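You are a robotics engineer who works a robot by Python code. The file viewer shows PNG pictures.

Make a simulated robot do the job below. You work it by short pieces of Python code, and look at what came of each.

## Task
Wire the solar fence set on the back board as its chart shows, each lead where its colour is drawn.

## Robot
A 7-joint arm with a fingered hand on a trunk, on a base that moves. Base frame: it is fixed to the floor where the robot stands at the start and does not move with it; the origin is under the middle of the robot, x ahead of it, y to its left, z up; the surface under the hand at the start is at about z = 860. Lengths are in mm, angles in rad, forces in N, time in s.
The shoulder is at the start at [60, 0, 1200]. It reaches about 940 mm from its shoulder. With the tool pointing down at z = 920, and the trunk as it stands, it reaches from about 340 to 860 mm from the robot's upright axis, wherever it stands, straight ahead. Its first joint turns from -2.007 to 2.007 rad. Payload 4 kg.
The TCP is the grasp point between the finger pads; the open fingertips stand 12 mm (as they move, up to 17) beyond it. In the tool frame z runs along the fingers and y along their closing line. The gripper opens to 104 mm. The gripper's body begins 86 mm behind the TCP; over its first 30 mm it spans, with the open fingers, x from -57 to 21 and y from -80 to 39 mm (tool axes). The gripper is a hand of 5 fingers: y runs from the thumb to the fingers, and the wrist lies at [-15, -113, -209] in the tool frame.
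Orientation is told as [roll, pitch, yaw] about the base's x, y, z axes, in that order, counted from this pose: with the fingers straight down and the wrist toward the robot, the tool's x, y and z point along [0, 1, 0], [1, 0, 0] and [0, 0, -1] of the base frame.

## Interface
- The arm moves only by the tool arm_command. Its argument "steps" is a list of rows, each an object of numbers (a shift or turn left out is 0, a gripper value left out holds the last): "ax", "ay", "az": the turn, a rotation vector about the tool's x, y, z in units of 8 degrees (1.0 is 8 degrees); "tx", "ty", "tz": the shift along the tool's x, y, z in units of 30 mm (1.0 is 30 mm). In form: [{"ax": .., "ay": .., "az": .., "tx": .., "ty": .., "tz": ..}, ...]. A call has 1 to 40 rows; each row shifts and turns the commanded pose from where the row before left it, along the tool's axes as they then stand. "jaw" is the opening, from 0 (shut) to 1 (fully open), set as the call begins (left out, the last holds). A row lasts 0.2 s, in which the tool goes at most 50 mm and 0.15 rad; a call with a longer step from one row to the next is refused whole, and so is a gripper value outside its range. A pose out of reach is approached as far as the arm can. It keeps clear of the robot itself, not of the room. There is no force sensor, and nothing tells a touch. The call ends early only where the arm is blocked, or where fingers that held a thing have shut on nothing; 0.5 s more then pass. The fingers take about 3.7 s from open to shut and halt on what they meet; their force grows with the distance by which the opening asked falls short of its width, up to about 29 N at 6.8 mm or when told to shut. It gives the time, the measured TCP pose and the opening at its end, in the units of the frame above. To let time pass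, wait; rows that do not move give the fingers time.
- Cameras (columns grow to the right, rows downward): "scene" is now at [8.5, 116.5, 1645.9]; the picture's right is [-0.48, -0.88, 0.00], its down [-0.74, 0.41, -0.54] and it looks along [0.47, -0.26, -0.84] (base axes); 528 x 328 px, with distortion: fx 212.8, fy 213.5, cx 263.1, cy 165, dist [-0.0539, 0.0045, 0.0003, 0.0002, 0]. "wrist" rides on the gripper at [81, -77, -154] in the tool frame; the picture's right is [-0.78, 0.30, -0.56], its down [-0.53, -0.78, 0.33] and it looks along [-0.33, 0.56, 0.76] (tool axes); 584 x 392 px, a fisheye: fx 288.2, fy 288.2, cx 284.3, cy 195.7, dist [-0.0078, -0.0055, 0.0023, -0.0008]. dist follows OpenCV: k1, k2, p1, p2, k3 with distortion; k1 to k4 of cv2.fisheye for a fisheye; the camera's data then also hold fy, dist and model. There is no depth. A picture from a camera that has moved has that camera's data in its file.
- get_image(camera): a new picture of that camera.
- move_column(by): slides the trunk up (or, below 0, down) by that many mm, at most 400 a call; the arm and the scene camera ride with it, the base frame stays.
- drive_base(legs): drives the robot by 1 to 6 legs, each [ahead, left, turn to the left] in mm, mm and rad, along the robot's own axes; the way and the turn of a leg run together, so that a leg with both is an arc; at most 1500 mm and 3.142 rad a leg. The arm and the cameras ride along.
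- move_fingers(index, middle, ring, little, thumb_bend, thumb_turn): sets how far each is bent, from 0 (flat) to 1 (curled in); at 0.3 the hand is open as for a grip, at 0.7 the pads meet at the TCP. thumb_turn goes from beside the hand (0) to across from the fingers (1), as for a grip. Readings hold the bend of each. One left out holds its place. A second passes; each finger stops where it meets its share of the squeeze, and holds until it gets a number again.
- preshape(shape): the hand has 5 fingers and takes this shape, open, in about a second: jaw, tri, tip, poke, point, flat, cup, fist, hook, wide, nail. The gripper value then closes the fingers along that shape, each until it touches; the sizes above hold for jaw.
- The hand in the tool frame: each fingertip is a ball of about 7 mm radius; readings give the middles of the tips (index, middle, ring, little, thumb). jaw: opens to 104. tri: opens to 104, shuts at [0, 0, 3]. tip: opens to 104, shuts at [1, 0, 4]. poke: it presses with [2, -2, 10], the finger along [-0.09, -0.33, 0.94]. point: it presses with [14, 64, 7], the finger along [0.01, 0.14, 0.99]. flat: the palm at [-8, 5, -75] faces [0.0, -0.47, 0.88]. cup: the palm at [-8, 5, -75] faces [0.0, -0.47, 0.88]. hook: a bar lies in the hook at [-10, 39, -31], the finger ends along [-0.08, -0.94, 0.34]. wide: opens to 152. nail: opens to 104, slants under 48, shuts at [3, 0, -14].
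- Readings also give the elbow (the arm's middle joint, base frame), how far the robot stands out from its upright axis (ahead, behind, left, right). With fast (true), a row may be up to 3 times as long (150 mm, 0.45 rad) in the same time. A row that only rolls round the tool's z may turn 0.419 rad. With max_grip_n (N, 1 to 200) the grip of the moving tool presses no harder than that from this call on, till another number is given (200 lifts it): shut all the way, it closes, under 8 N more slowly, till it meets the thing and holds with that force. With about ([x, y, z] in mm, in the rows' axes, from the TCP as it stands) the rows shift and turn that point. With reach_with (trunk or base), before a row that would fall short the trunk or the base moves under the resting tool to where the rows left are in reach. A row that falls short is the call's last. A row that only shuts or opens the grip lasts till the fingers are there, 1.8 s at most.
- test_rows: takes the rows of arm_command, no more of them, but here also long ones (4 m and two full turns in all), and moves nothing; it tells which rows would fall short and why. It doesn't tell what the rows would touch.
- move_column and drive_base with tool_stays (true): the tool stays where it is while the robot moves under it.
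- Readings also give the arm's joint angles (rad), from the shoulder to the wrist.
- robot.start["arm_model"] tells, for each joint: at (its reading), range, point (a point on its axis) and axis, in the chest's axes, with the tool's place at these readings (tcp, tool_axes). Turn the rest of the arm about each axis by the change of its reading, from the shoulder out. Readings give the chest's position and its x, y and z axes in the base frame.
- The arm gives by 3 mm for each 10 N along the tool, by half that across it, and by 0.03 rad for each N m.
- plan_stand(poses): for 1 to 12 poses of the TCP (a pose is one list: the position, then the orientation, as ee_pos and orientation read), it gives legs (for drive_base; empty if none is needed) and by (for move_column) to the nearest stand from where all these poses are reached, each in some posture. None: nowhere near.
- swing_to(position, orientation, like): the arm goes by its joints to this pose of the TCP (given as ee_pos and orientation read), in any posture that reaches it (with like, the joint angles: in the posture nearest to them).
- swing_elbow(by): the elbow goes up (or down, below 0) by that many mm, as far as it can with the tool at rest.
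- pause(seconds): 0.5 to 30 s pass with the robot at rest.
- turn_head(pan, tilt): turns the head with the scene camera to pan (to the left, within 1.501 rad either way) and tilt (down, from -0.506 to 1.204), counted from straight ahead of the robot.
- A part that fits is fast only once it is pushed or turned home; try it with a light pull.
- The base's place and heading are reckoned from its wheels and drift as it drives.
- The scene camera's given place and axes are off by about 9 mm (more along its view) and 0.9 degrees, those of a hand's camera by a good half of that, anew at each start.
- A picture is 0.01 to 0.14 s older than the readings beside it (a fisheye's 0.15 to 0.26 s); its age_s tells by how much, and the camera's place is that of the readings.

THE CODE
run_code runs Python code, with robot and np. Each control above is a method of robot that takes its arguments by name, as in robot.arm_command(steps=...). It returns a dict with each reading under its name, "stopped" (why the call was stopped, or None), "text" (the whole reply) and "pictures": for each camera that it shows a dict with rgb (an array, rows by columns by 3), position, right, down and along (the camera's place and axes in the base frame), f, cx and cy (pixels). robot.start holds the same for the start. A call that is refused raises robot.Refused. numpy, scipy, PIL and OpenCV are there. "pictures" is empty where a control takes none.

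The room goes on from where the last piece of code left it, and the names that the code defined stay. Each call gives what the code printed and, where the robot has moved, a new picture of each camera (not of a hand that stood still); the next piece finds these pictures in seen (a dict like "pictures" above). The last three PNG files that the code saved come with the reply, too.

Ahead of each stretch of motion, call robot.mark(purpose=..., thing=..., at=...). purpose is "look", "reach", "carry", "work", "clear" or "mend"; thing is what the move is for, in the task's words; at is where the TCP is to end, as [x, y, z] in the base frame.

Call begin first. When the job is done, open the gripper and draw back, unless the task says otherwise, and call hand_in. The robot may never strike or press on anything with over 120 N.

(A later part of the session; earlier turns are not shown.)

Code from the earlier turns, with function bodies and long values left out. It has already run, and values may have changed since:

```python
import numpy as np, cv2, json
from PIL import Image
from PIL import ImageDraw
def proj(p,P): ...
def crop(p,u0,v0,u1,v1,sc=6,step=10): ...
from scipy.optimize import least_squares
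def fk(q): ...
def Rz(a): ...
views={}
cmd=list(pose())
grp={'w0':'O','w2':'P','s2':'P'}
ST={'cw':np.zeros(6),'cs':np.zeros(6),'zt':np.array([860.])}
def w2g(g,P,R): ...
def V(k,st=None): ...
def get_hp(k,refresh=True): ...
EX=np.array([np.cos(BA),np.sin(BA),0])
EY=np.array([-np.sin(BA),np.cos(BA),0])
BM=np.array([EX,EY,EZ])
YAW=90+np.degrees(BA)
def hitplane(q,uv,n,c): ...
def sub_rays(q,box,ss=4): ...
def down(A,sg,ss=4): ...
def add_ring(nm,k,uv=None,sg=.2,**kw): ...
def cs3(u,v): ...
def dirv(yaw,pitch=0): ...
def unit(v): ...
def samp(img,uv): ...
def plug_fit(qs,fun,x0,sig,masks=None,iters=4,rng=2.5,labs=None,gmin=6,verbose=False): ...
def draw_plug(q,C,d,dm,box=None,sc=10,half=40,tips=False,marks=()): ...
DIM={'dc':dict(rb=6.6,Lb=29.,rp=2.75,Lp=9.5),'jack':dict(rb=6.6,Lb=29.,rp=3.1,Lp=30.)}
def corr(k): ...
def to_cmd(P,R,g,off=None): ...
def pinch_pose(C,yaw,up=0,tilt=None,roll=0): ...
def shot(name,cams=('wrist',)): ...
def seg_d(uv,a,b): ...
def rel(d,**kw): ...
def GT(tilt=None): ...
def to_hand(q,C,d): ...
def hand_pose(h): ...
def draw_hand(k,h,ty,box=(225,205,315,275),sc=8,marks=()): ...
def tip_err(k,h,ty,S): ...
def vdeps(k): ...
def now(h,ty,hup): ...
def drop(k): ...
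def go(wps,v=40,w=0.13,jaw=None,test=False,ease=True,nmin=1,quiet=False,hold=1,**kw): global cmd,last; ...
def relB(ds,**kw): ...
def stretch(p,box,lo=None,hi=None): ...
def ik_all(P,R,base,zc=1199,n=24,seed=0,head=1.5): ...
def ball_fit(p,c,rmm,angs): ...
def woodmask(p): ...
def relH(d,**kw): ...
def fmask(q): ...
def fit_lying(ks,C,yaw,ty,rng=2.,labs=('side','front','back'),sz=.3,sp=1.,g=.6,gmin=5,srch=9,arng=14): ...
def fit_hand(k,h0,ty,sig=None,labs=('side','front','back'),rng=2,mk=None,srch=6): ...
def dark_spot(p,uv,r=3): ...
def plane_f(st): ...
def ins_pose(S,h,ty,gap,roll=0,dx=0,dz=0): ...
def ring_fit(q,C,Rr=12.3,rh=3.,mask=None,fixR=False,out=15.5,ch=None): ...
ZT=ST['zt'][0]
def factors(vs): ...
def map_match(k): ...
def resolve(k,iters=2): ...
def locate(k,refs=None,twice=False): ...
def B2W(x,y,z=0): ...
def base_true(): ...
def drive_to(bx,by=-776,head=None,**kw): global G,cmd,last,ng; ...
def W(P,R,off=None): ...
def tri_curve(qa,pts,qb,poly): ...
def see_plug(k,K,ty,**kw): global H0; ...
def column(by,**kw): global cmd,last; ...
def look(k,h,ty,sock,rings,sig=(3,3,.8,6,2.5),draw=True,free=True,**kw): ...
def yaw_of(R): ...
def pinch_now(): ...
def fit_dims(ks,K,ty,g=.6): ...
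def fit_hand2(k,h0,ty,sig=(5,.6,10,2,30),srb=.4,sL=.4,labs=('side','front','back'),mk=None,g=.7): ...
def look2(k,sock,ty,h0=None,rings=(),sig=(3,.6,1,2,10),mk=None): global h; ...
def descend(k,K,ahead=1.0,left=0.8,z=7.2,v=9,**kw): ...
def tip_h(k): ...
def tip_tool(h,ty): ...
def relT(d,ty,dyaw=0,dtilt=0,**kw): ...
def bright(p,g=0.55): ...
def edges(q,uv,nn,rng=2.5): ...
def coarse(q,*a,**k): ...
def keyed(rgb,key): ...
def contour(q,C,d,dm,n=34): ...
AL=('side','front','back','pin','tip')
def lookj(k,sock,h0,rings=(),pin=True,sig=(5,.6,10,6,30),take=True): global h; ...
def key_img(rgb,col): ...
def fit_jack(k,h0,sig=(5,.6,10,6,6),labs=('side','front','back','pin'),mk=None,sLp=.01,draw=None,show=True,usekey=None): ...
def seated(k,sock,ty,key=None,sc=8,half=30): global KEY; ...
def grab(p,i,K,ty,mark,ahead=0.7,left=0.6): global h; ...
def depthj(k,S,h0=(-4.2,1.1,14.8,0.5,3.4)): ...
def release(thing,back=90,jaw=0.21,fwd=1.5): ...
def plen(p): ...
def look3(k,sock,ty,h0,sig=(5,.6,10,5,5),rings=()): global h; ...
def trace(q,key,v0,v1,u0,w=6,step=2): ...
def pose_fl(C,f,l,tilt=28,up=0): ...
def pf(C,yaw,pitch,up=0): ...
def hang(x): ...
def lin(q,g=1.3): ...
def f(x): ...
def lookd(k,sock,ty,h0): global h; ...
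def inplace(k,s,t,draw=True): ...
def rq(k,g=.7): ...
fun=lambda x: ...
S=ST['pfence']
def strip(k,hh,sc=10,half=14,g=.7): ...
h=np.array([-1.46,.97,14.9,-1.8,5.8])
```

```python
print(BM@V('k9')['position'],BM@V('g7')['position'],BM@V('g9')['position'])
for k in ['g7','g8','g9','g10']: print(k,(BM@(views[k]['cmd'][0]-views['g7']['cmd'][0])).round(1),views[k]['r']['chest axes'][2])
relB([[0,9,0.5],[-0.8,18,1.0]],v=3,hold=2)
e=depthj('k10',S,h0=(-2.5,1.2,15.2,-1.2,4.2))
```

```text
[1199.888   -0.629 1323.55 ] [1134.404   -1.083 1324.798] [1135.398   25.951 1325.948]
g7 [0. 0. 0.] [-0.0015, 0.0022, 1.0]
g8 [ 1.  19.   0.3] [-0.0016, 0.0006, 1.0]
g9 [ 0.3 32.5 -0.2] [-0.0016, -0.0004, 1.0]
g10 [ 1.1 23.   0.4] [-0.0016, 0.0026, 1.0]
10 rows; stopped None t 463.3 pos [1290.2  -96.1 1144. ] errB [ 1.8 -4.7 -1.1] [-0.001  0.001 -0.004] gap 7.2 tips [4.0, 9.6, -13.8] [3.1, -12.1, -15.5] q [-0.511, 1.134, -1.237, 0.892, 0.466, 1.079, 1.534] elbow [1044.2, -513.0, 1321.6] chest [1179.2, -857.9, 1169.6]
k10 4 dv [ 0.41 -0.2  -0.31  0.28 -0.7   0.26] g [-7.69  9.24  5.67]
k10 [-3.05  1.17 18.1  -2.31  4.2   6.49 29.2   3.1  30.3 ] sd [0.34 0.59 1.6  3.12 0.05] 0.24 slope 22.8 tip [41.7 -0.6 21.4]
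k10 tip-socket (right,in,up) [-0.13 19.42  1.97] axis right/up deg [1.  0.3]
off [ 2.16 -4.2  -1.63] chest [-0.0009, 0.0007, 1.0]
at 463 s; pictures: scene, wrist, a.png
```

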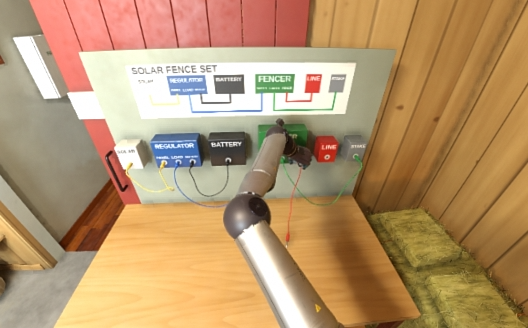

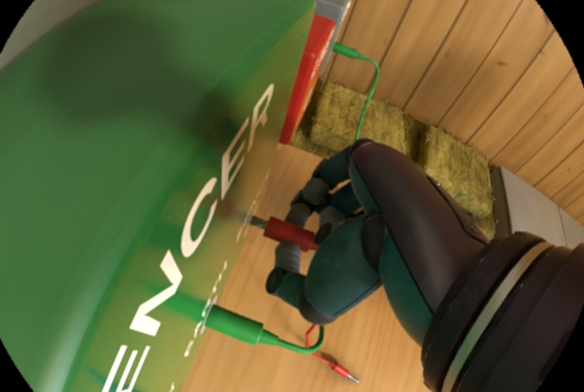

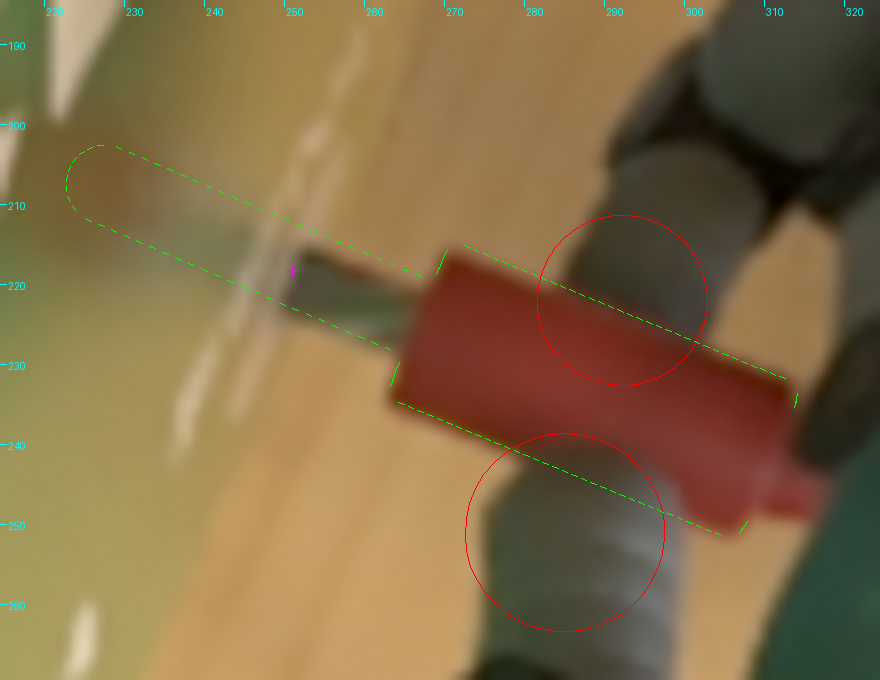

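```python
relB([[-1.0,13.8,0.8]],v=2.5,hold=2)
e=depthj('k11',S,h0=(-3.8,1.1,15.5,-1,4.2))
```

```text
10 rows; stopped None t 465.4 pos [1290.7  -83.2 1144.4] errB [ 2.3 -5.6 -1.5] [ 0.001 -0.    -0.01 ] gap 7.2 tips [4.0, 9.6, -13.8] [1.4, -11.9, -15.9] q [-0.466, 1.159, -1.227, 0.806, 0.469, 1.115, 1.557] elbow [1057.7, -505.6, 1310.0] chest [1179.6, -860.8, 1168.8]
k11 2 dv [0. 0. 0. 0. 0. 0.] g [-7.69  9.24  5.67]
k11 [-3.97  1.09 17.09 -0.71  4.2   6.61 29.2   3.1  30.3 ] sd [0.32 0.59 1.53 2.89 0.05] 0.09 slope 21.3 tip [40.8  0.5 20.4]
k11 tip-socket (right,in,up) [-1.11 30.52  2.24] axis right/up deg [-0.3  0.4]
off [ 3.07 -5.91 -1.25] chest [-0.001, -0.0001, 1.0]
at 465 s; pictures: scene, wrist, a.png
```

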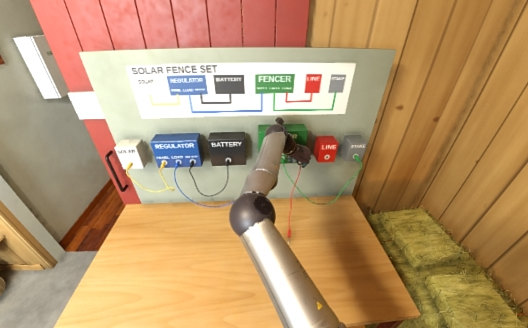

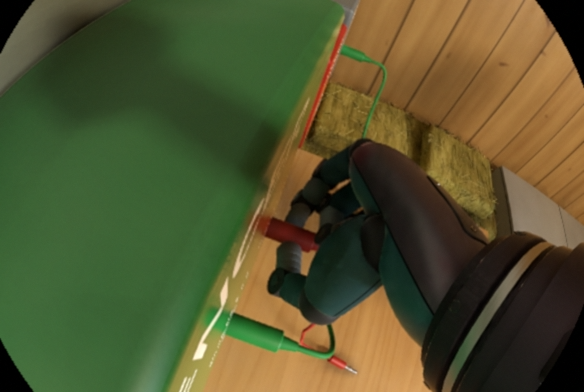

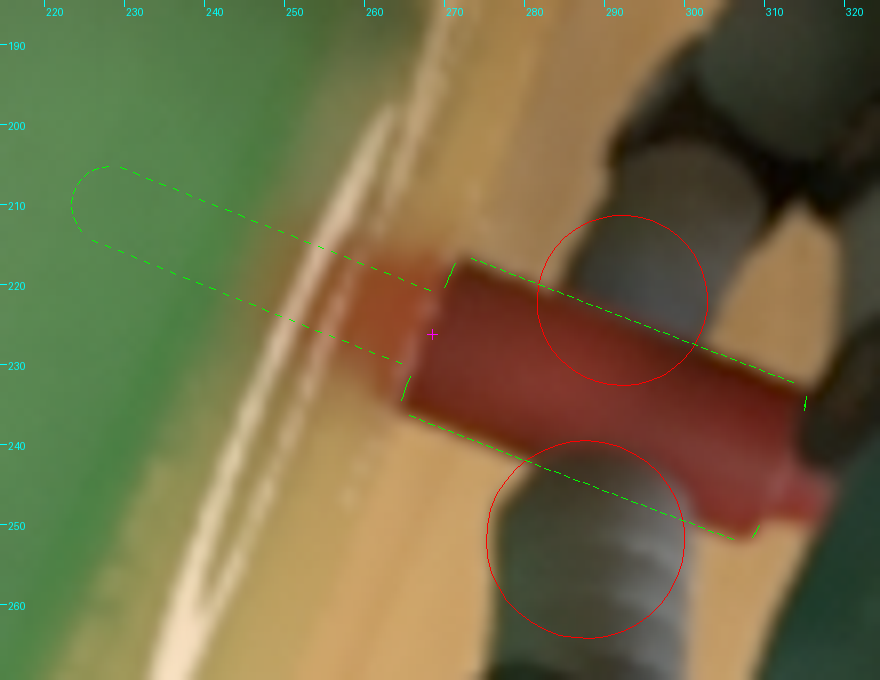

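```python
relB([[1.2,-9.2,0]],v=2.5,hold=2)
e=depthj('k12',S,h0=(-2.2,1.1,15.5,-1,4.2))
if e[1]>29.3:
    release('red plug in FENCE',back=95,jaw=0.19,fwd=1.5)
    shot('k13',cams=('wrist','scene')); locate('k13')
    im=Image.new('RGB',(1440,480))
    for i,(s,t) in enumerate([('supply','dcb'),('earth','jack'),('fence','jack')]): im.paste(seated('k13',s,t),(480*i,0))
    im.save('b.png')
```

```text
8 rows; stopped None t 467.1 pos [1290.9  -86.5 1145. ] errB [ 1.6  0.3 -0.9] [ 0.002 -0.001 -0.001] gap 7.1 tips [4.0, 9.6, -13.8] [2.1, -12.3, -16.4] q [-0.489, 1.143, -1.229, 0.85, 0.466, 1.093, 1.541] elbow [1049.9, -512.8, 1313.9] chest [1180.6, -857.3, 1168.2]
k12 2 dv [0. 0. 0. 0. 0. 0.] g [-7.69  9.24  5.67]
k12 [-2.33  1.09 17.19 -1.57  4.2   6.62 29.2   3.1  30.3 ] sd [0.24 0.59 1.23 0.87 0.05] 0.15 slope 22.1 tip [42.4 -0.1 20.5]
k12 tip-socket (right,in,up) [-1.26 29.31  1.94] axis right/up deg [0.1 0.4]
off [ 1.52  0.47 -1.57] chest [-0.0007, 0.0025, 1.0]
5 rows; stopped None t 470.2 pos [1288.3  -86.8 1150. ] errB [-1.  -1.2  0.1] [0.002 0.001 0.001] gap 19.2 tips [2.7, 17.2, -12.8] [2.1, -17.5, -15.6] q [-0.485, 1.138, -1.229, 0.836, 0.463, 1.105, 1.541] elbow [1056.1, -512.0, 1315.9] chest [1179.9, -857.6, 1169.4]
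9 rows; stopped None t 472.2 pos [1282.9 -180.9 1173.3] errB [ 1.  -0.4 -0.6] [ 0.002 -0.001  0.001] gap 19.0 tips [2.7, 17.2, -12.8] [2.1, -17.5, -15.6] q [-0.77, 0.96, -1.337, 1.302, 0.414, 0.951, 1.435] elbow [995.0, -584.9, 1371.0] chest [1179.9, -857.4, 1168.1]
k13 13 dv [0.48 1.18 0.3  1.24 0.17 0.13] g [-7.52  9.51  5.72]
k13 supply ring shift [ 0.05 -0.1  -0.07] dx,gap,yaw,pitch,L [-0.31  0.37  0.78 -0.05 29.32] [0.09 0.14 0.38 0.96 0.19] 0.26
k13 earth ring shift [ 0.1  -0.14 -0.06] dx,gap,yaw,pitch,L [-0.09  0.09  0.29 -0.26 29.19] [0.08 0.14 0.28 1.   0.19] 0.14
k13 fence ring shift [ 0.17 -0.16 -0.01] dx,gap,yaw,pitch,L [-0.19  0.05  0.14 -0.04 28.95] [0.09 0.14 0.51 0.96 0.21] 0.14
at 472 s; pictures: scene, wrist, a.png, b.png
```

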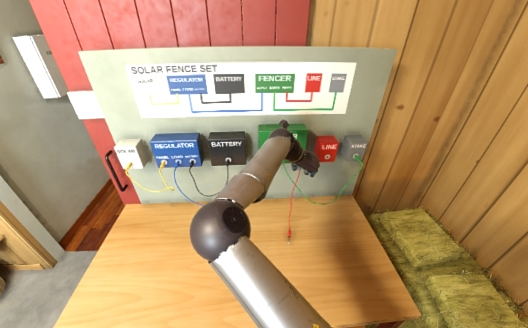

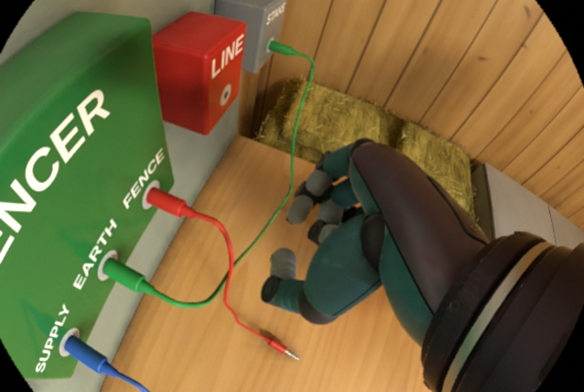

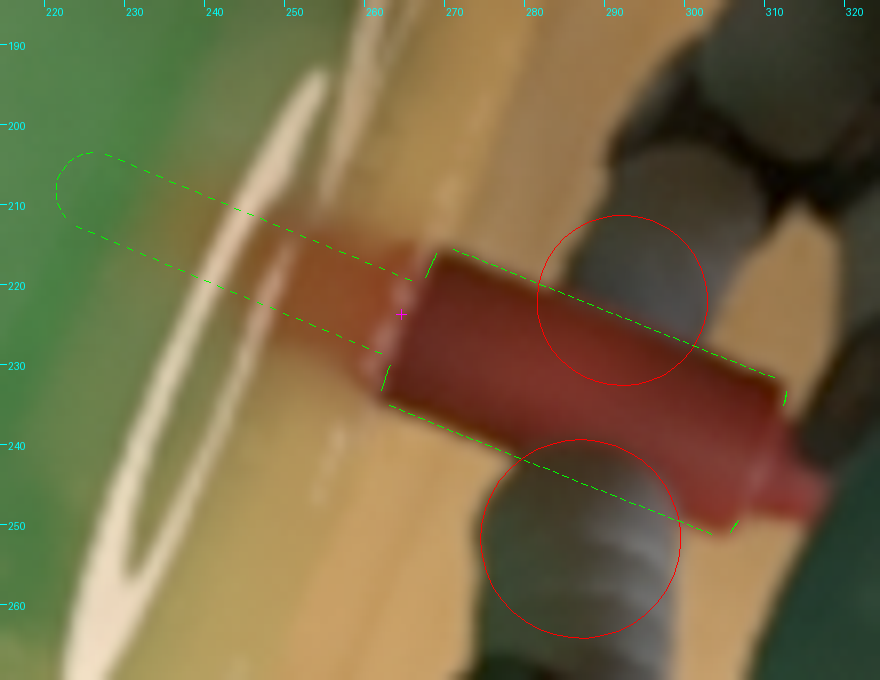

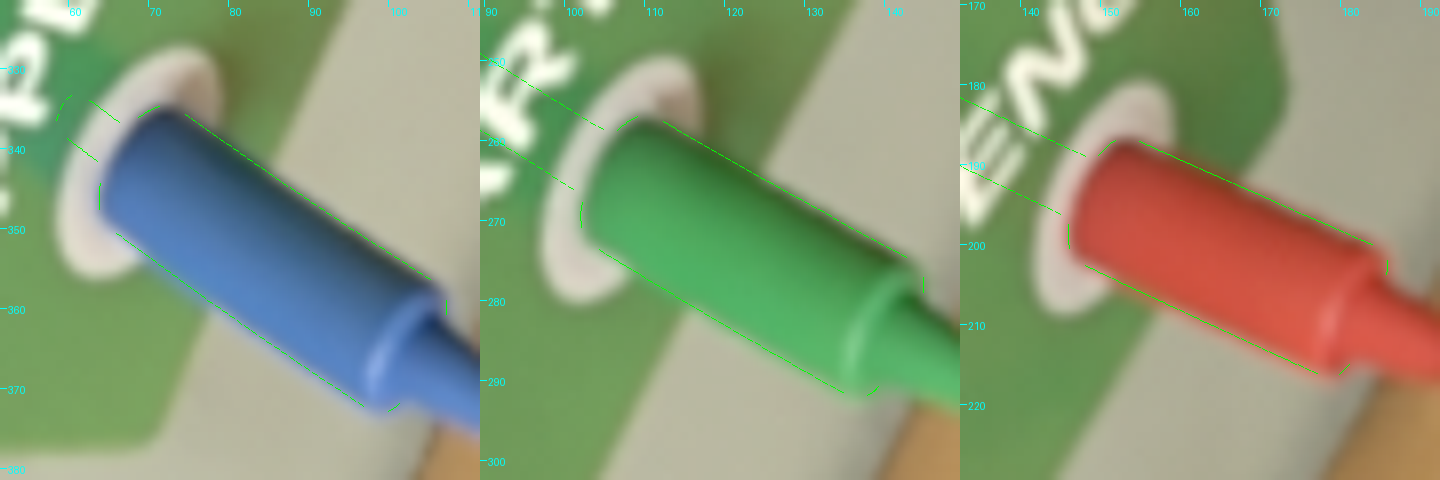

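```python
best={}
for k in views:
    if 'cmd' in views[k] and views[k]['r']['finger_gap']<11:
        q=V(k); c=q['P']+q['R']@hand_pose(np.array([-3.5,1,14.8,0,0]))[0]
        for sk in ['solar','panel','load','rbat','bat','supply']:
            d=BM@(c-ST['p'+sk])
            if np.linalg.norm(d)<21:
                lag=BM@(w2g(grp[k],q['P'],q['R'])[0]-views[k]['cmd'][0])
                print(k,sk,d.round(1),'lag',lag.round(1),views[k]['r']['chest axes'][2][1],'camY',round((BM@(q['position']-ST['p'+sk]))[1],1)); best.setdefault(sk,[]).append((views[k]['r']['chest axes'][2][1],k))
im=Image.new('RGB',(1800,1200))
for i,(sk,l) in enumerate(best.items()):
    k=min(l)[1]; c=crop(bright(V(k),.7),248,205,288,245,sc=15); ImageDraw.Draw(c).text((200,30),sk+' '+k,fill=(255,255,255)); im.paste(c,(600*(i%3),600*(i//3)))
im.save('a.png')
```

```text
b15 bat [ -0.6 -20.5   4.2] lag [ 0.4 -2.  -0.4] 0.0012 camY 0.7
b16 bat [ -0.4 -16.2   3. ] lag [ 0.5 -0.3 -1.7] 0.0012 camY 4.6
b17 bat [ -0.7 -15.9   4.4] lag [ 0.2 -2.8 -0.3] 0.0006 camY 5.3
b18 bat [  0.2 -15.1   5.2] lag [ 1.1 -3.9  0.5] 0.0 camY 6.2
b19 bat [ -1.3 -17.9   4.8] lag [-0.5 -1.   0.2] 0.0023 camY 2.9
b20 bat [ -1.5 -18.3   4.8] lag [-0.6  0.2  0.7] 0.0031 camY 2.4
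c13 rbat [  1.3 -18.6   0.7] lag [ 0.6 -2.2  0.8] 0.0013 camY -21.7
c14 rbat [  1.3 -16.9   1. ] lag [ 0.6 -3.9  1.1] 0.0004 camY -20.0
c15 rbat [  1.3 -14.7   1.1] lag [ 0.7 -4.2  1.2] 0.0004 camY -18.1
c16 rbat [  1.3 -12.5   1.2] lag [ 0.7 -6.6  1.4] -0.0003 camY -15.7
c17 rbat [  1.6 -11.6   1.8] lag [ 1.  -7.8  1.9] -0.0006 camY -14.6
c18 rbat [  1.8 -13.2   1.3] lag [1.1 1.5 1.4] 0.0021 camY -16.9
c19 rbat [  1.4 -14.2   0.9] lag [0.7 2.5 1.3] 0.0031 camY -17.5
c20 rbat [  1.2 -15.3   1.3] lag [0.5 1.3 1.7] 0.0027 camY -18.5
d15 supply [  1.8 -20.   -1.8] lag [ 3.3 -3.4  1.7] 0.0006 camY -8.3
d16 supply [ -1.4 -20.   -2.8] lag [ 2.6 -3.3  0.7] 0.0009 camY -8.2
d17 supply [ -0.8 -15.8  -1.6] lag [ 3.7 -3.9  1.2] 0.0007 camY -3.8
d18 supply [ -1.2 -15.4  -1.4] lag [ 4.2 -5.6  1.4] 0.0004 camY -3.4
d19 supply [  0.1 -17.7  -1. ] lag [-0.   1.2  1.9] 0.0025 camY -6.4
d20 supply [  0.1 -18.   -1.4] lag [-0.5  2.6  1.4] 0.003 camY -6.6
e8 load [  0.4 -19.4   0.8] lag [ 1.1 -2.9 -2.4] 0.0012 camY -10.3
e9 load [  0.1 -14.4   1.3] lag [ 1.2 -5.  -2.9] 0.0003 camY -5.2
e10 load [  0.2 -17.1   0. ] lag [ 0.1  1.9 -1.2] 0.0026 camY -8.5
e11 load [  0.3 -17.6   0.2] lag [ 0.   2.6 -1.3] 0.0036 camY -9.0
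h15 solar [  0.  -17.7  -0.6] lag [ 0.1 -3.4 -0.3] 0.0008 camY -8.1
h16 solar [ -1.6 -12.1   0. ] lag [-0.4 -4.7  0. ] 0.0004 camY -2.6
h17 solar [ -2.  -14.5  -0.1] lag [-1.9  1.   0.2] 0.0026 camY -5.5
i14 panel [ -0.2 -19.3  -0.7] lag [ 5.1 -4.9 -1.2] 0.0007 camY -14.8
i15 panel [ -0.9 -14.5  -0.4] lag [ 6.  -5.6 -0.9] 0.0002 camY -9.6
i16 panel [ -1.2 -14.3  -0.5] lag [ 6.2 -6.7 -1. ] 0.0002 camY -9.5
i17 panel [ -1.  -16.2  -0.9] lag [ 2.8  0.4 -1.4] 0.0024 camY -12.1
i18 panel [ -1.1 -16.4  -1.3] lag [ 2.7  1.4 -1.8] 0.0026 camY -12.1
j2 rbat [ -0.7 -17.8   1. ] lag [ 1.9  0.3 -0.8] 0.0023 camY -16.2
j3 rbat [ -0.9 -15.7   0.4] lag [ 5.8 -6.1 -1.4] 0.0002 camY -13.2
j4 rbat [ -0.7 -15.2   0.8] lag [ 7.2 -7.8 -1. ] -0.0001 camY -12.7
j5 rbat [ -1.3 -17.4   0.4] lag [ 1.3  1.7 -1.5] 0.0028 camY -15.9
at 472 s; pictures: a.png
```

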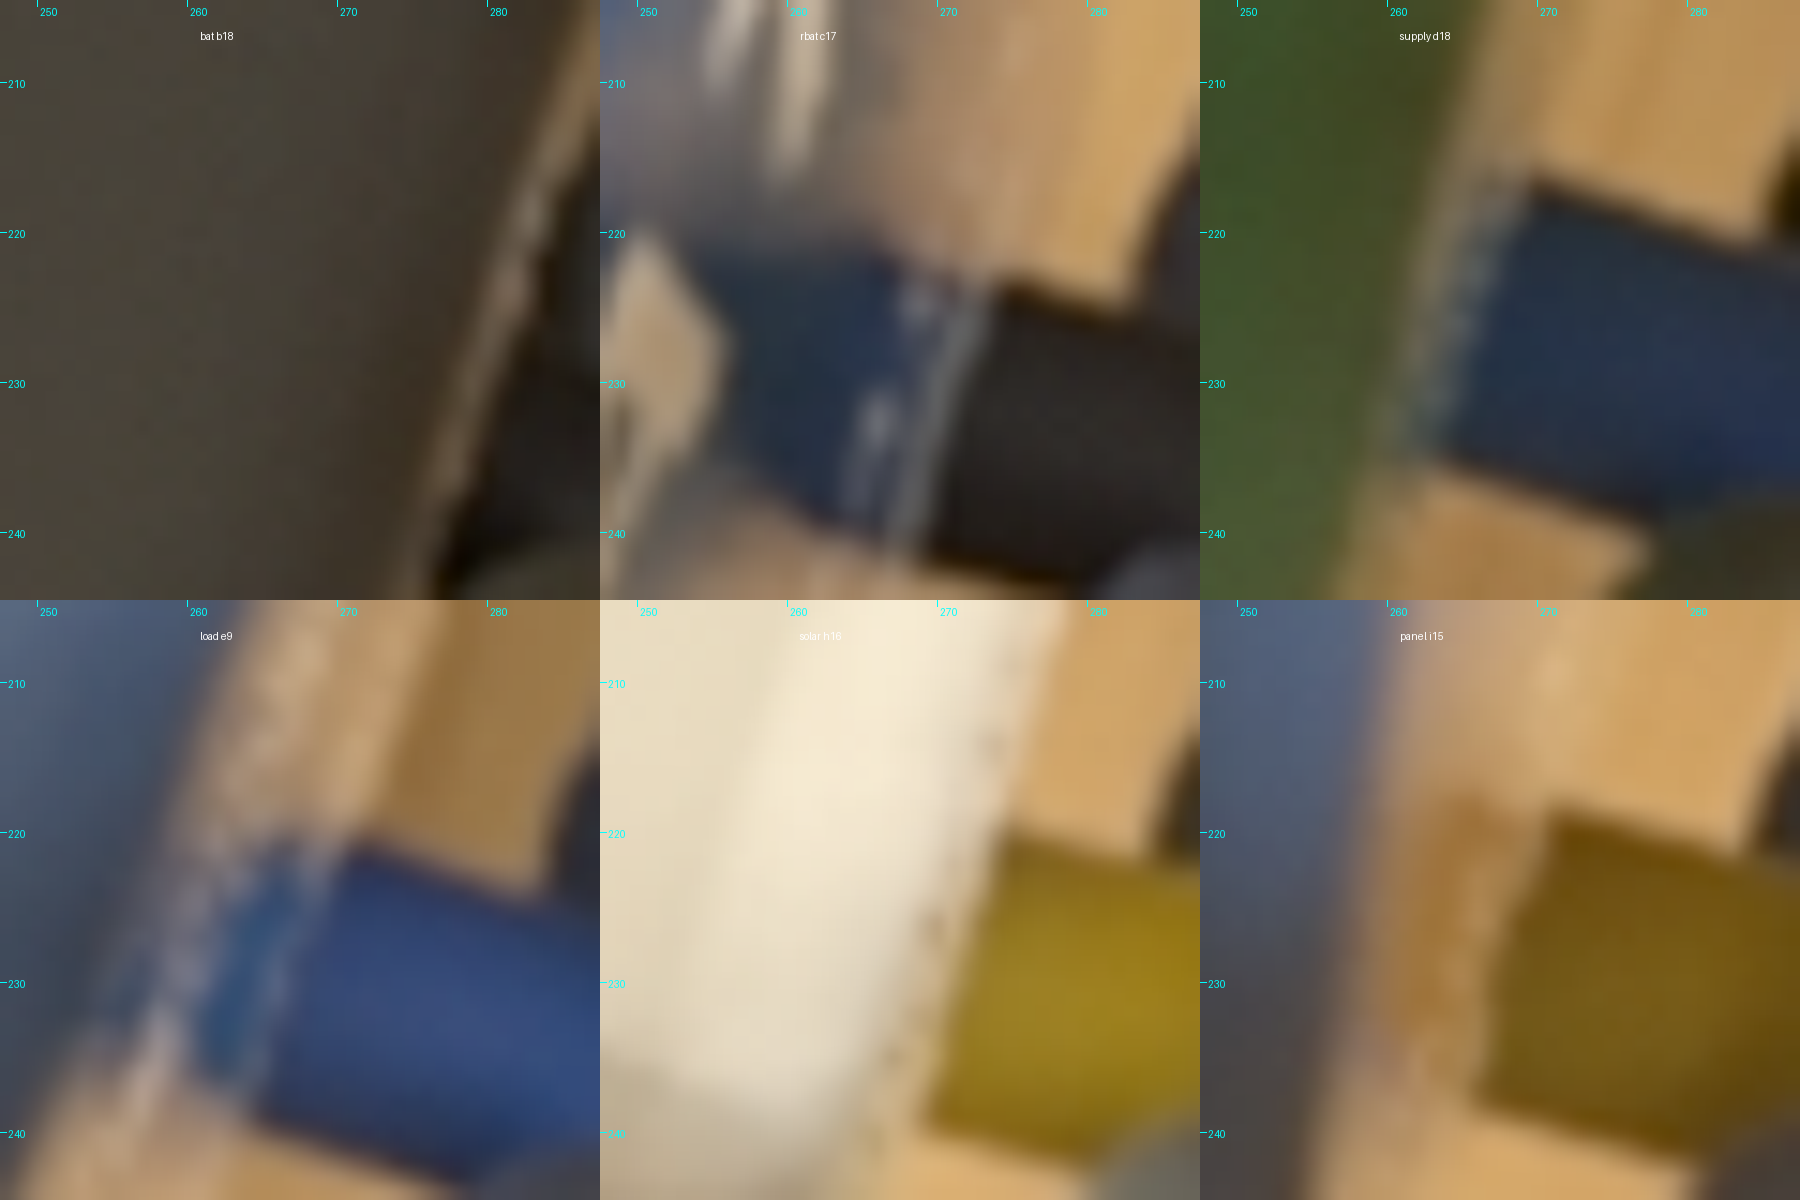

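```python
KEY=None
TY={'solar':'dcy','panel':'dcy','load':'dcb','supply':'dcb','rbat':'dc','bat':'dc'}
for sk,l in best.items():
    for ch,k in l:
        q=V(k); D=DIM[TY[sk]]; S_=ST['p'+sk]
        fun=lambda x:(S_+EX*x[0]-dirv(YAW+x[2],x[3])*x[1],dirv(YAW+x[2],x[3]),dict(D,Lb=x[4]))
        res=[]
        for c0 in (15,17,19):
            x,sd,e=plug_fit([bright(q,.7)],fun,[0,c0,0,0,D['Lb']],[1.5,3,4,1,.3],labs=['side','back','front'],rng=2.5,masks=[fmask(q)]); res.append((round(x[1],2),round(x[4],1),round(x[2],1),round(e,2)))
        print(sk,k,ch,[tuple(float(v) for v in r) for r in res])
```

```text
bat b15 0.0012 [(16.5, 28.9, -2.3, 0.27), (16.71, 29.2, -2.4, 0.25), (19.67, 29.3, -2.6, 0.14)]
bat b16 0.0012 [(15.43, 29.1, -2.5, 0.18), (18.78, 29.0, -2.2, 0.33), (20.31, 29.0, -2.2, 0.35)]
bat b17 0.0006 [(15.59, 29.0, -2.9, 0.21), (17.01, 29.0, -2.8, 0.29), (19.0, 29.0, -2.5, 0.3)]
bat b18 0.0 [(15.59, 29.0, -1.3, 0.27), (15.61, 29.0, -1.3, 0.29), (18.47, 29.0, -0.6, 0.3)]
bat b19 0.0023 [(15.0, 29.0, -3.1, 0.2), (16.62, 29.0, -3.2, 0.18), (16.67, 28.9, -3.0, 0.2)]
bat b20 0.0031 [(16.49, 29.3, -3.0, 0.2), (16.45, 29.4, -3.3, 0.19), (21.56, 29.0, -2.7, 0.29)]
rbat c13 0.0013 [(13.76, 29.2, -1.9, 0.2), (16.19, 29.0, -1.9, 0.21), (19.0, 29.0, -1.7, 0.2)]
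rbat c14 0.0004 [(13.55, 28.6, -1.5, 0.28), (15.86, 28.7, -1.4, 0.22), (19.78, 29.0, -1.3, 0.11)]
rbat c15 0.0004 [(13.71, 28.8, -0.9, 0.17), (17.75, 29.0, -0.7, 0.13), (17.75, 29.0, -0.7, 0.13)]
rbat c16 -0.0003 [(15.66, 29.0, -0.9, 0.11), (15.67, 29.0, -0.9, 0.12), (19.37, 29.0, -0.7, 0.17)]
rbat c17 -0.0006 [(15.3, 29.0, -0.1, 0.13), (15.31, 29.0, -0.1, 0.13), (19.31, 29.0, 0.1, 0.16)]
rbat c18 0.0021 [(15.42, 28.9, -0.3, 0.13), (15.42, 28.9, -0.3, 0.14), (20.69, 29.0, -0.0, 0.23)]
rbat c19 0.0031 [(15.54, 28.8, -1.7, 0.11), (15.55, 28.8, -1.7, 0.11), (19.0, 29.0, -1.4, 0.24)]
rbat c20 0.0027 [(16.08, 28.8, 0.1, 0.15), (16.09, 28.8, 0.1, 0.15), (19.52, 29.0, 0.2, 0.22)]
rbat j2 0.0023 [(16.23, 28.9, -0.9, 0.1), (16.23, 28.9, -0.9, 0.1), (16.23, 28.9, -0.9, 0.12)]
rbat j3 0.0002 [(15.36, 28.8, -1.5, 0.15), (15.38, 28.8, -1.6, 0.15), (19.63, 29.0, -1.4, 0.23)]
rbat j4 -0.0001 [(15.08, 28.9, -1.4, 0.14), (15.08, 28.9, -1.4, 0.15), (19.1, 29.0, -1.0, 0.2)]
rbat j5 0.0028 [(15.63, 28.8, -1.9, 0.15), (15.63, 28.8, -1.9, 0.15), (19.06, 29.0, -1.8, 0.21)]
supply d15 0.0006 [(15.67, 29.5, 2.9, 0.19), (15.7, 29.5, 2.9, 0.2), (19.81, 29.2, 3.8, 0.18)]
supply d16 0.0009 [(13.39, 29.5, -2.6, 0.37), (18.83, 29.1, -0.9, 0.27), (18.84, 29.1, -0.9, 0.26)]
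supply d17 0.0007 [(14.72, 29.2, -0.3, 0.16), (17.04, 29.2, -0.0, 0.26), (19.0, 29.3, 0.1, 0.27)]
supply d18 0.0004 [(14.76, 29.1, -0.2, 0.18), (17.05, 29.2, 0.0, 0.24), (18.61, 29.3, 0.1, 0.25)]
supply d19 0.0025 [(14.66, 29.2, -0.6, 0.19), (14.66, 29.2, -0.6, 0.19), (19.0, 29.3, -0.1, 0.22)]
supply d20 0.003 [(14.76, 29.4, -0.7, 0.16), (16.99, 29.3, -0.4, 0.22), (18.95, 29.2, -0.2, 0.26)]
load e8 0.0012 [(15.88, 29.2, -1.2, 0.19), (15.89, 29.3, -1.2, 0.2), (19.39, 28.9, -0.3, 0.19)]
load e9 0.0003 [(15.02, 29.0, 0.7, 0.17), (15.02, 29.0, 0.7, 0.18), (19.0, 29.2, 0.8, 0.23)]
load e10 0.0026 [(15.32, 28.9, -1.8, 0.2), (15.33, 28.9, -1.8, 0.2), (20.49, 29.2, 5.0, 0.31)]
load e11 0.0036 [(15.71, 29.0, -2.3, 0.2), (15.72, 29.0, -2.3, 0.2), (20.51, 29.3, -2.6, 0.23)]
solar h15 0.0008 [(15.69, 29.2, 1.5, 0.26), (18.71, 29.1, 1.6, 0.21), (18.71, 29.1, 1.6, 0.21)]
solar h16 0.0004 [(15.33, 29.2, 0.9, 0.15), (15.34, 29.3, 0.9, 0.16), (19.0, 29.3, 0.9, 0.15)]
solar h17 0.0026 [(15.1, 29.0, -1.6, 0.13), (17.0, 29.2, -1.5, 0.16), (17.13, 29.3, -1.4, 0.18)]
panel i14 0.0007 [(14.52, 29.3, 1.2, 0.16), (18.28, 31.9, 1.0, 0.57), (19.78, 29.1, 1.1, 0.14)]
panel i15 0.0002 [(15.5, 29.0, 1.3, 0.13), (15.5, 29.0, 1.2, 0.13), (19.73, 29.2, 1.2, 0.15)]
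panel i16 0.0002 [(15.53, 29.1, 1.4, 0.12), (15.53, 29.1, 1.4, 0.12), (19.0, 29.3, 1.5, 0.18)]
panel i17 0.0024 [(15.81, 29.1, 1.0, 0.12), (15.81, 29.1, 1.0, 0.12), (18.98, 29.3, 0.9, 0.16)]
panel i18 0.0026 [(15.72, 29.2, 0.2, 0.13), (15.73, 29.2, 0.1, 0.13), (19.77, 29.2, 0.4, 0.24)]
at 472 s; pictures: none, as the robot has not moved
```

```python
im=Image.new('RGB',(1700,1000)); im.paste(crop(V('k13'),180,190,310,370,sc=5),(0,0)); im.paste(crop(V('k13s'),265,160,325,255,sc=10),(660,0)); im.paste(crop(V('k13'),255,320,305,370,sc=8),(1270,0)); im.paste(crop(V('k13s'),280,225,300,250,sc=20,step=5),(1270,420)); im.save('a.png')
qs=V('k13s'); print([proj(qs,ST['p'+s]).round(1) for s in ('supply','line','stake','bat')])
crop(qs,260,140,370,170,sc=14,step=5).save('b.png')
```

```text
[array([266.7, 158.3]), array([326.9, 156.3]), array([355.3, 155.4]), array([227.9, 159.6])]
at 472 s; pictures: a.png, b.png
```

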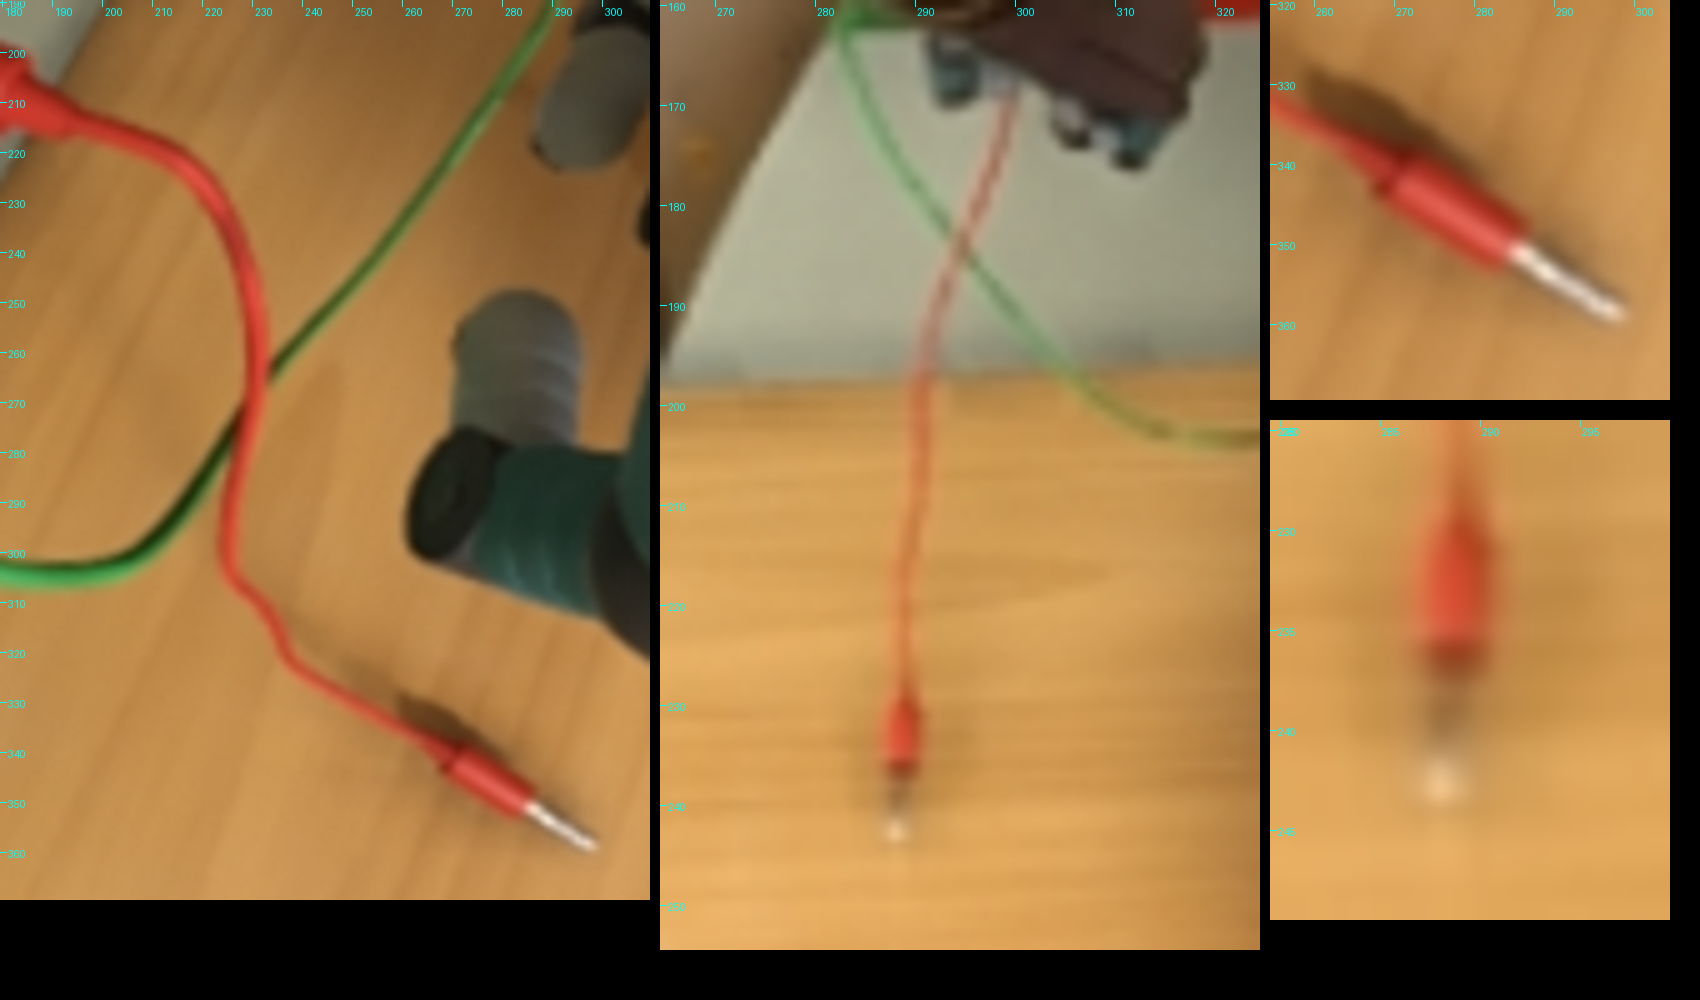

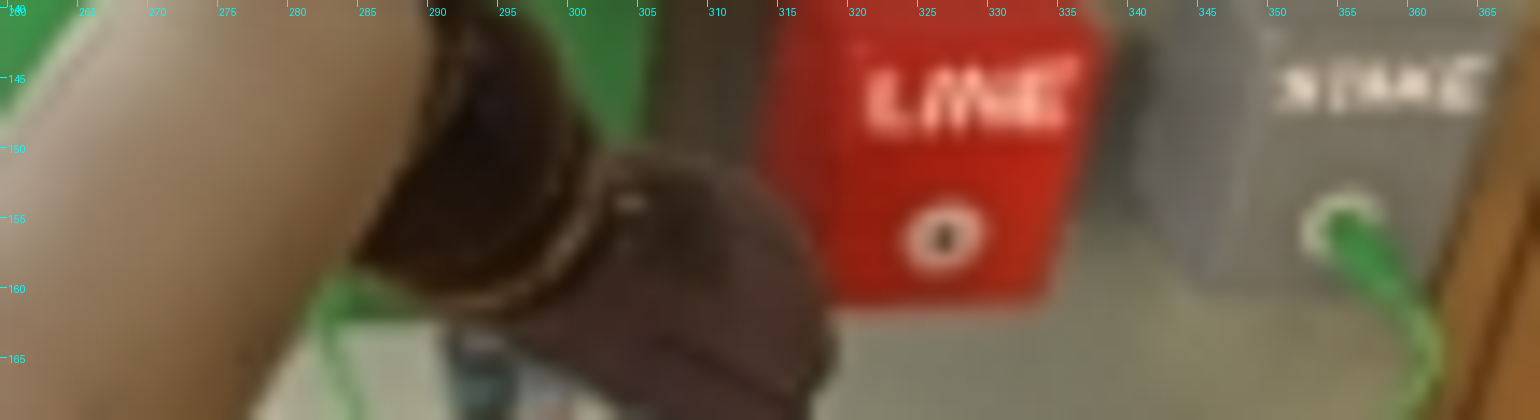

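```python
q=V('k13'); qs=V('k13s'); D=DIM['jack']
def f(x):
    C,d=x[:3],dirv(x[3],x[4]); T=C+d*44.9; F=C+d*14.6; B=C-d*14.6
    return np.r_[proj(q,T)-[298.8,359.0],proj(q,F)-[285.0,350.6],proj(q,B)-[269.8,341.2],(proj(qs,C+d*42)-[288.0,242.7])*1.5,(proj(qs,C)-[288.6,233.4])*1.5,((C+d*41.8)[2]-ZT-3.1)*2]
so=least_squares(f,[1250,-220,872,262,-12]); KR=so.x; print(KR.round(1),BM@KR[:3],so.fun.round(1),np.sqrt(np.diag(np.linalg.inv(so.jac.T@so.jac))).round(1))
red=tri_curve(q,[(223,230),(229,250),(230,268),(226,285),(225,302),(233,312),(237,321),(248,328),(260,335)],qs,[(300,160),(299.5,169),(297,178),(294,186),(291.3,195),(290.3,207),(289,215),(289,229)])
print(np.c_[red[:,:3]@BM.T,red[:,3]].round())
grn=tri_curve(q,[(180,303),(205,302),(220,282),(240,256),(265,228),(285,197),(291,170),(293,130)],qs,[(282,160),(283,165),(287,174),(294,184),(303,194),(313,202),(325,204),(333,201),(341,190),(350,180),(360,168)])
print(np.c_[grn[:,:3]@BM.T,grn[:,3]].round())
for tl in (28+KR[4],):
    P,R=pinch_pose(KR[:3],KR[3],tilt=tl); print('tilt',tl); print(((red[:,:3]-P)@R).round())
    print('cam',BM@(P+R@[81,-77,-154]),'wrist',BM@(P+R@[-15,-113,-209]))
```

```text
[1226.4 -231.6  872.1  253.8  -12.5] [1239.931 -142.232  872.119] [-0.2  0.  -0.6 -0.2  0.4  0.3  0.3  0.1  0.3  0.3  0.1] [1.1 0.9 3.4 2.3 4.8]
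[[1281.  -34. 1154.    0.]
 [1277.  -41. 1129.    0.]
 [1272.  -45. 1099.    0.]
 [1264.  -44. 1060.    0.]
 [1257.  -46. 1002.    0.]
 [1255.  -58.  961.    0.]
 [1251.  -67.  913.    0.]
 [1247.  -86.  910.    0.]
 [1244. -107.  907.    0.]]
[[1218.  -28. 1151.    0.]
 [1230.  -40. 1127.    0.]
 [1261.  -39. 1075.    0.]
 [1320.  -40. 1000.    0.]
 [1390.  -53.  962.    0.]
 [1443.  -64.  980.    0.]
 [1466.  -58. 1019.    0.]
 [1503.  -39. 1062.    0.]]
tilt 15.509864108572787
[[ -34.  -18. -316.]
 [ -33.  -15. -290.]
 [ -36.  -11. -260.]
 [ -45.   -3. -223.]
 [ -58.    4. -165.]
 [ -57.    3. -123.]
 [ -61.    5.  -74.]
 [ -43.    4.  -66.]
 [ -23.    3.  -57.]]
cam [1307.153 -196.306 1028.103] wrist [1364.669  -98.93  1055.429]
at 472 s; pictures: none, as the robot has not moved
```

```python
TL=14; C=KR[:3].copy(); yw=KR[3]
P,R=pinch_pose(C,yw,tilt=TL)
b=base_true()[0]
for s in sorted(ik_all(P,R,b,1171,n=10),key=lambda s:-s[1])[:3]:
    pts=np.array(fk(s[0])[2]); Wp=(np.array([b[0],b[1],1171])+pts@Rz(1.515).T); print(s[0],s[1],'elbow',(BM@Wp[3]).round(),'wrist pts',(Wp[4:]@BM.T).round().tolist(),'tool',((Wp[4:]-P)@R).round().tolist())
fw=dirv(yw)
wp=[W(*pinch_pose(B2W(1275,-190,1150),120,tilt=24)),W(*pinch_pose(B2W(1255,-225,1050),185,tilt=20)),W(*pinch_pose(C+fw*55,yw-12,up=85,tilt=15)),W(*pinch_pose(C+fw*22,yw,up=42,tilt=TL))]
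t=go(wp+[W(*pinch_pose(C,yw,up=-6,tilt=TL))],test=True)
```

```text
[ 0.44  1.35  0.51  0.93  0.15  1.16 -1.61] 0.84 elbow [1371. -393. 1248.] wrist pts [[1365.0, -300.0, 1186.0], [1352.0, -102.0, 1055.0], [1308.0, -107.0, 1001.0]] tool [[202.0, -155.0, -288.0], [-15.0, -101.0, -207.0], [-14.0, -59.0, -151.0]]
[ 0.57  1.45  0.86  0.93 -0.24  1.17 -1.43] 0.84 elbow [1413. -409. 1214.] wrist pts [[1394.0, -311.0, 1164.0], [1353.0, -101.0, 1057.0], [1309.0, -107.0, 1003.0]] tool [[201.0, -186.0, -265.0], [-15.0, -102.0, -209.0], [-14.0, -60.0, -153.0]]
[ 0.31  1.3   0.2   0.93  0.48  1.21 -1.75] 0.8 elbow [1328. -382. 1265.] wrist pts [[1337.0, -292.0, 1198.0], [1354.0, -102.0, 1056.0], [1310.0, -107.0, 1002.0]] tool [[204.0, -126.0, -300.0], [-15.0, -104.0, -208.0], [-14.0, -62.0, -152.0]]
27 every row is in reach
at 472 s; pictures: scene, wrist
```

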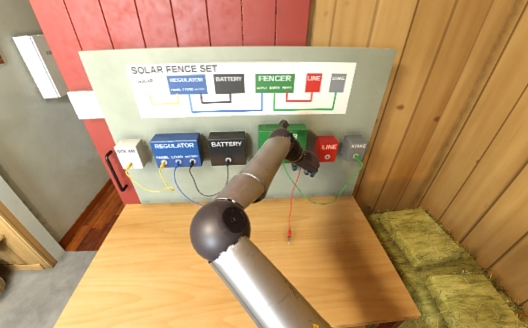

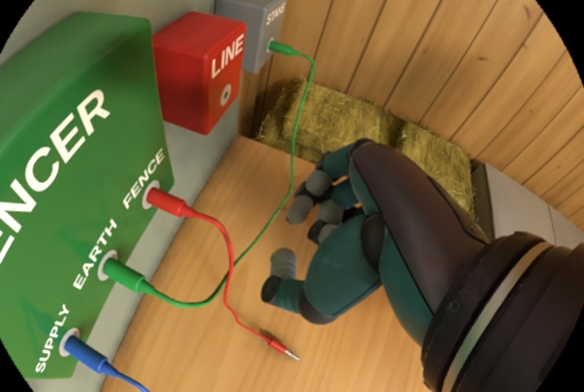

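```python
robot.mark(purpose='reach',thing='red lead, second plug',at=[float(v) for v in P])
go(wp,jaw=0.22,max_grip_n=200,hold=3)
shot('m0',cams=('wrist','scene')); locate('m0',twice=True); q=V('m0'); print(tip_h('m0'),to_hand(q,KR[:3],dirv(KR[3],KR[4])).round(1))
im=Image.new('RGB',(1800,1000)); im.paste(draw_plug(bright(q,.8),KR[:3],dirv(KR[3],KR[4]),D,half=60,sc=8),(0,0)); im.paste(crop(V('m0s'),250,140,370,280,sc=7),(960,0)); im.save('a.png')
```

```text
27 rows; stopped None t 478.4 pos [1231.6 -264.6  897.9] errB [ 0.9 -0.5 -2.1] [-0.     0.004 -0.002] gap 22.5 tips [2.5, 18.9, -12.6] [1.8, -19.2, -15.4] q [0.351, 1.143, 0.199, 1.115, 0.506, 1.18, -1.77] elbow [1308.7, -507.2, 1316.4] chest [1179.7, -857.3, 1170.8]
m0 32 dv [ 1.76 -0.74 -0.19  0.87 -0.84 -0.07] g [-6.94  9.35  5.97]
52.49559514490136 [-16.9  -3.9 -30.8   0.1   1.5]
at 478 s; pictures: scene, wrist, a.png
```

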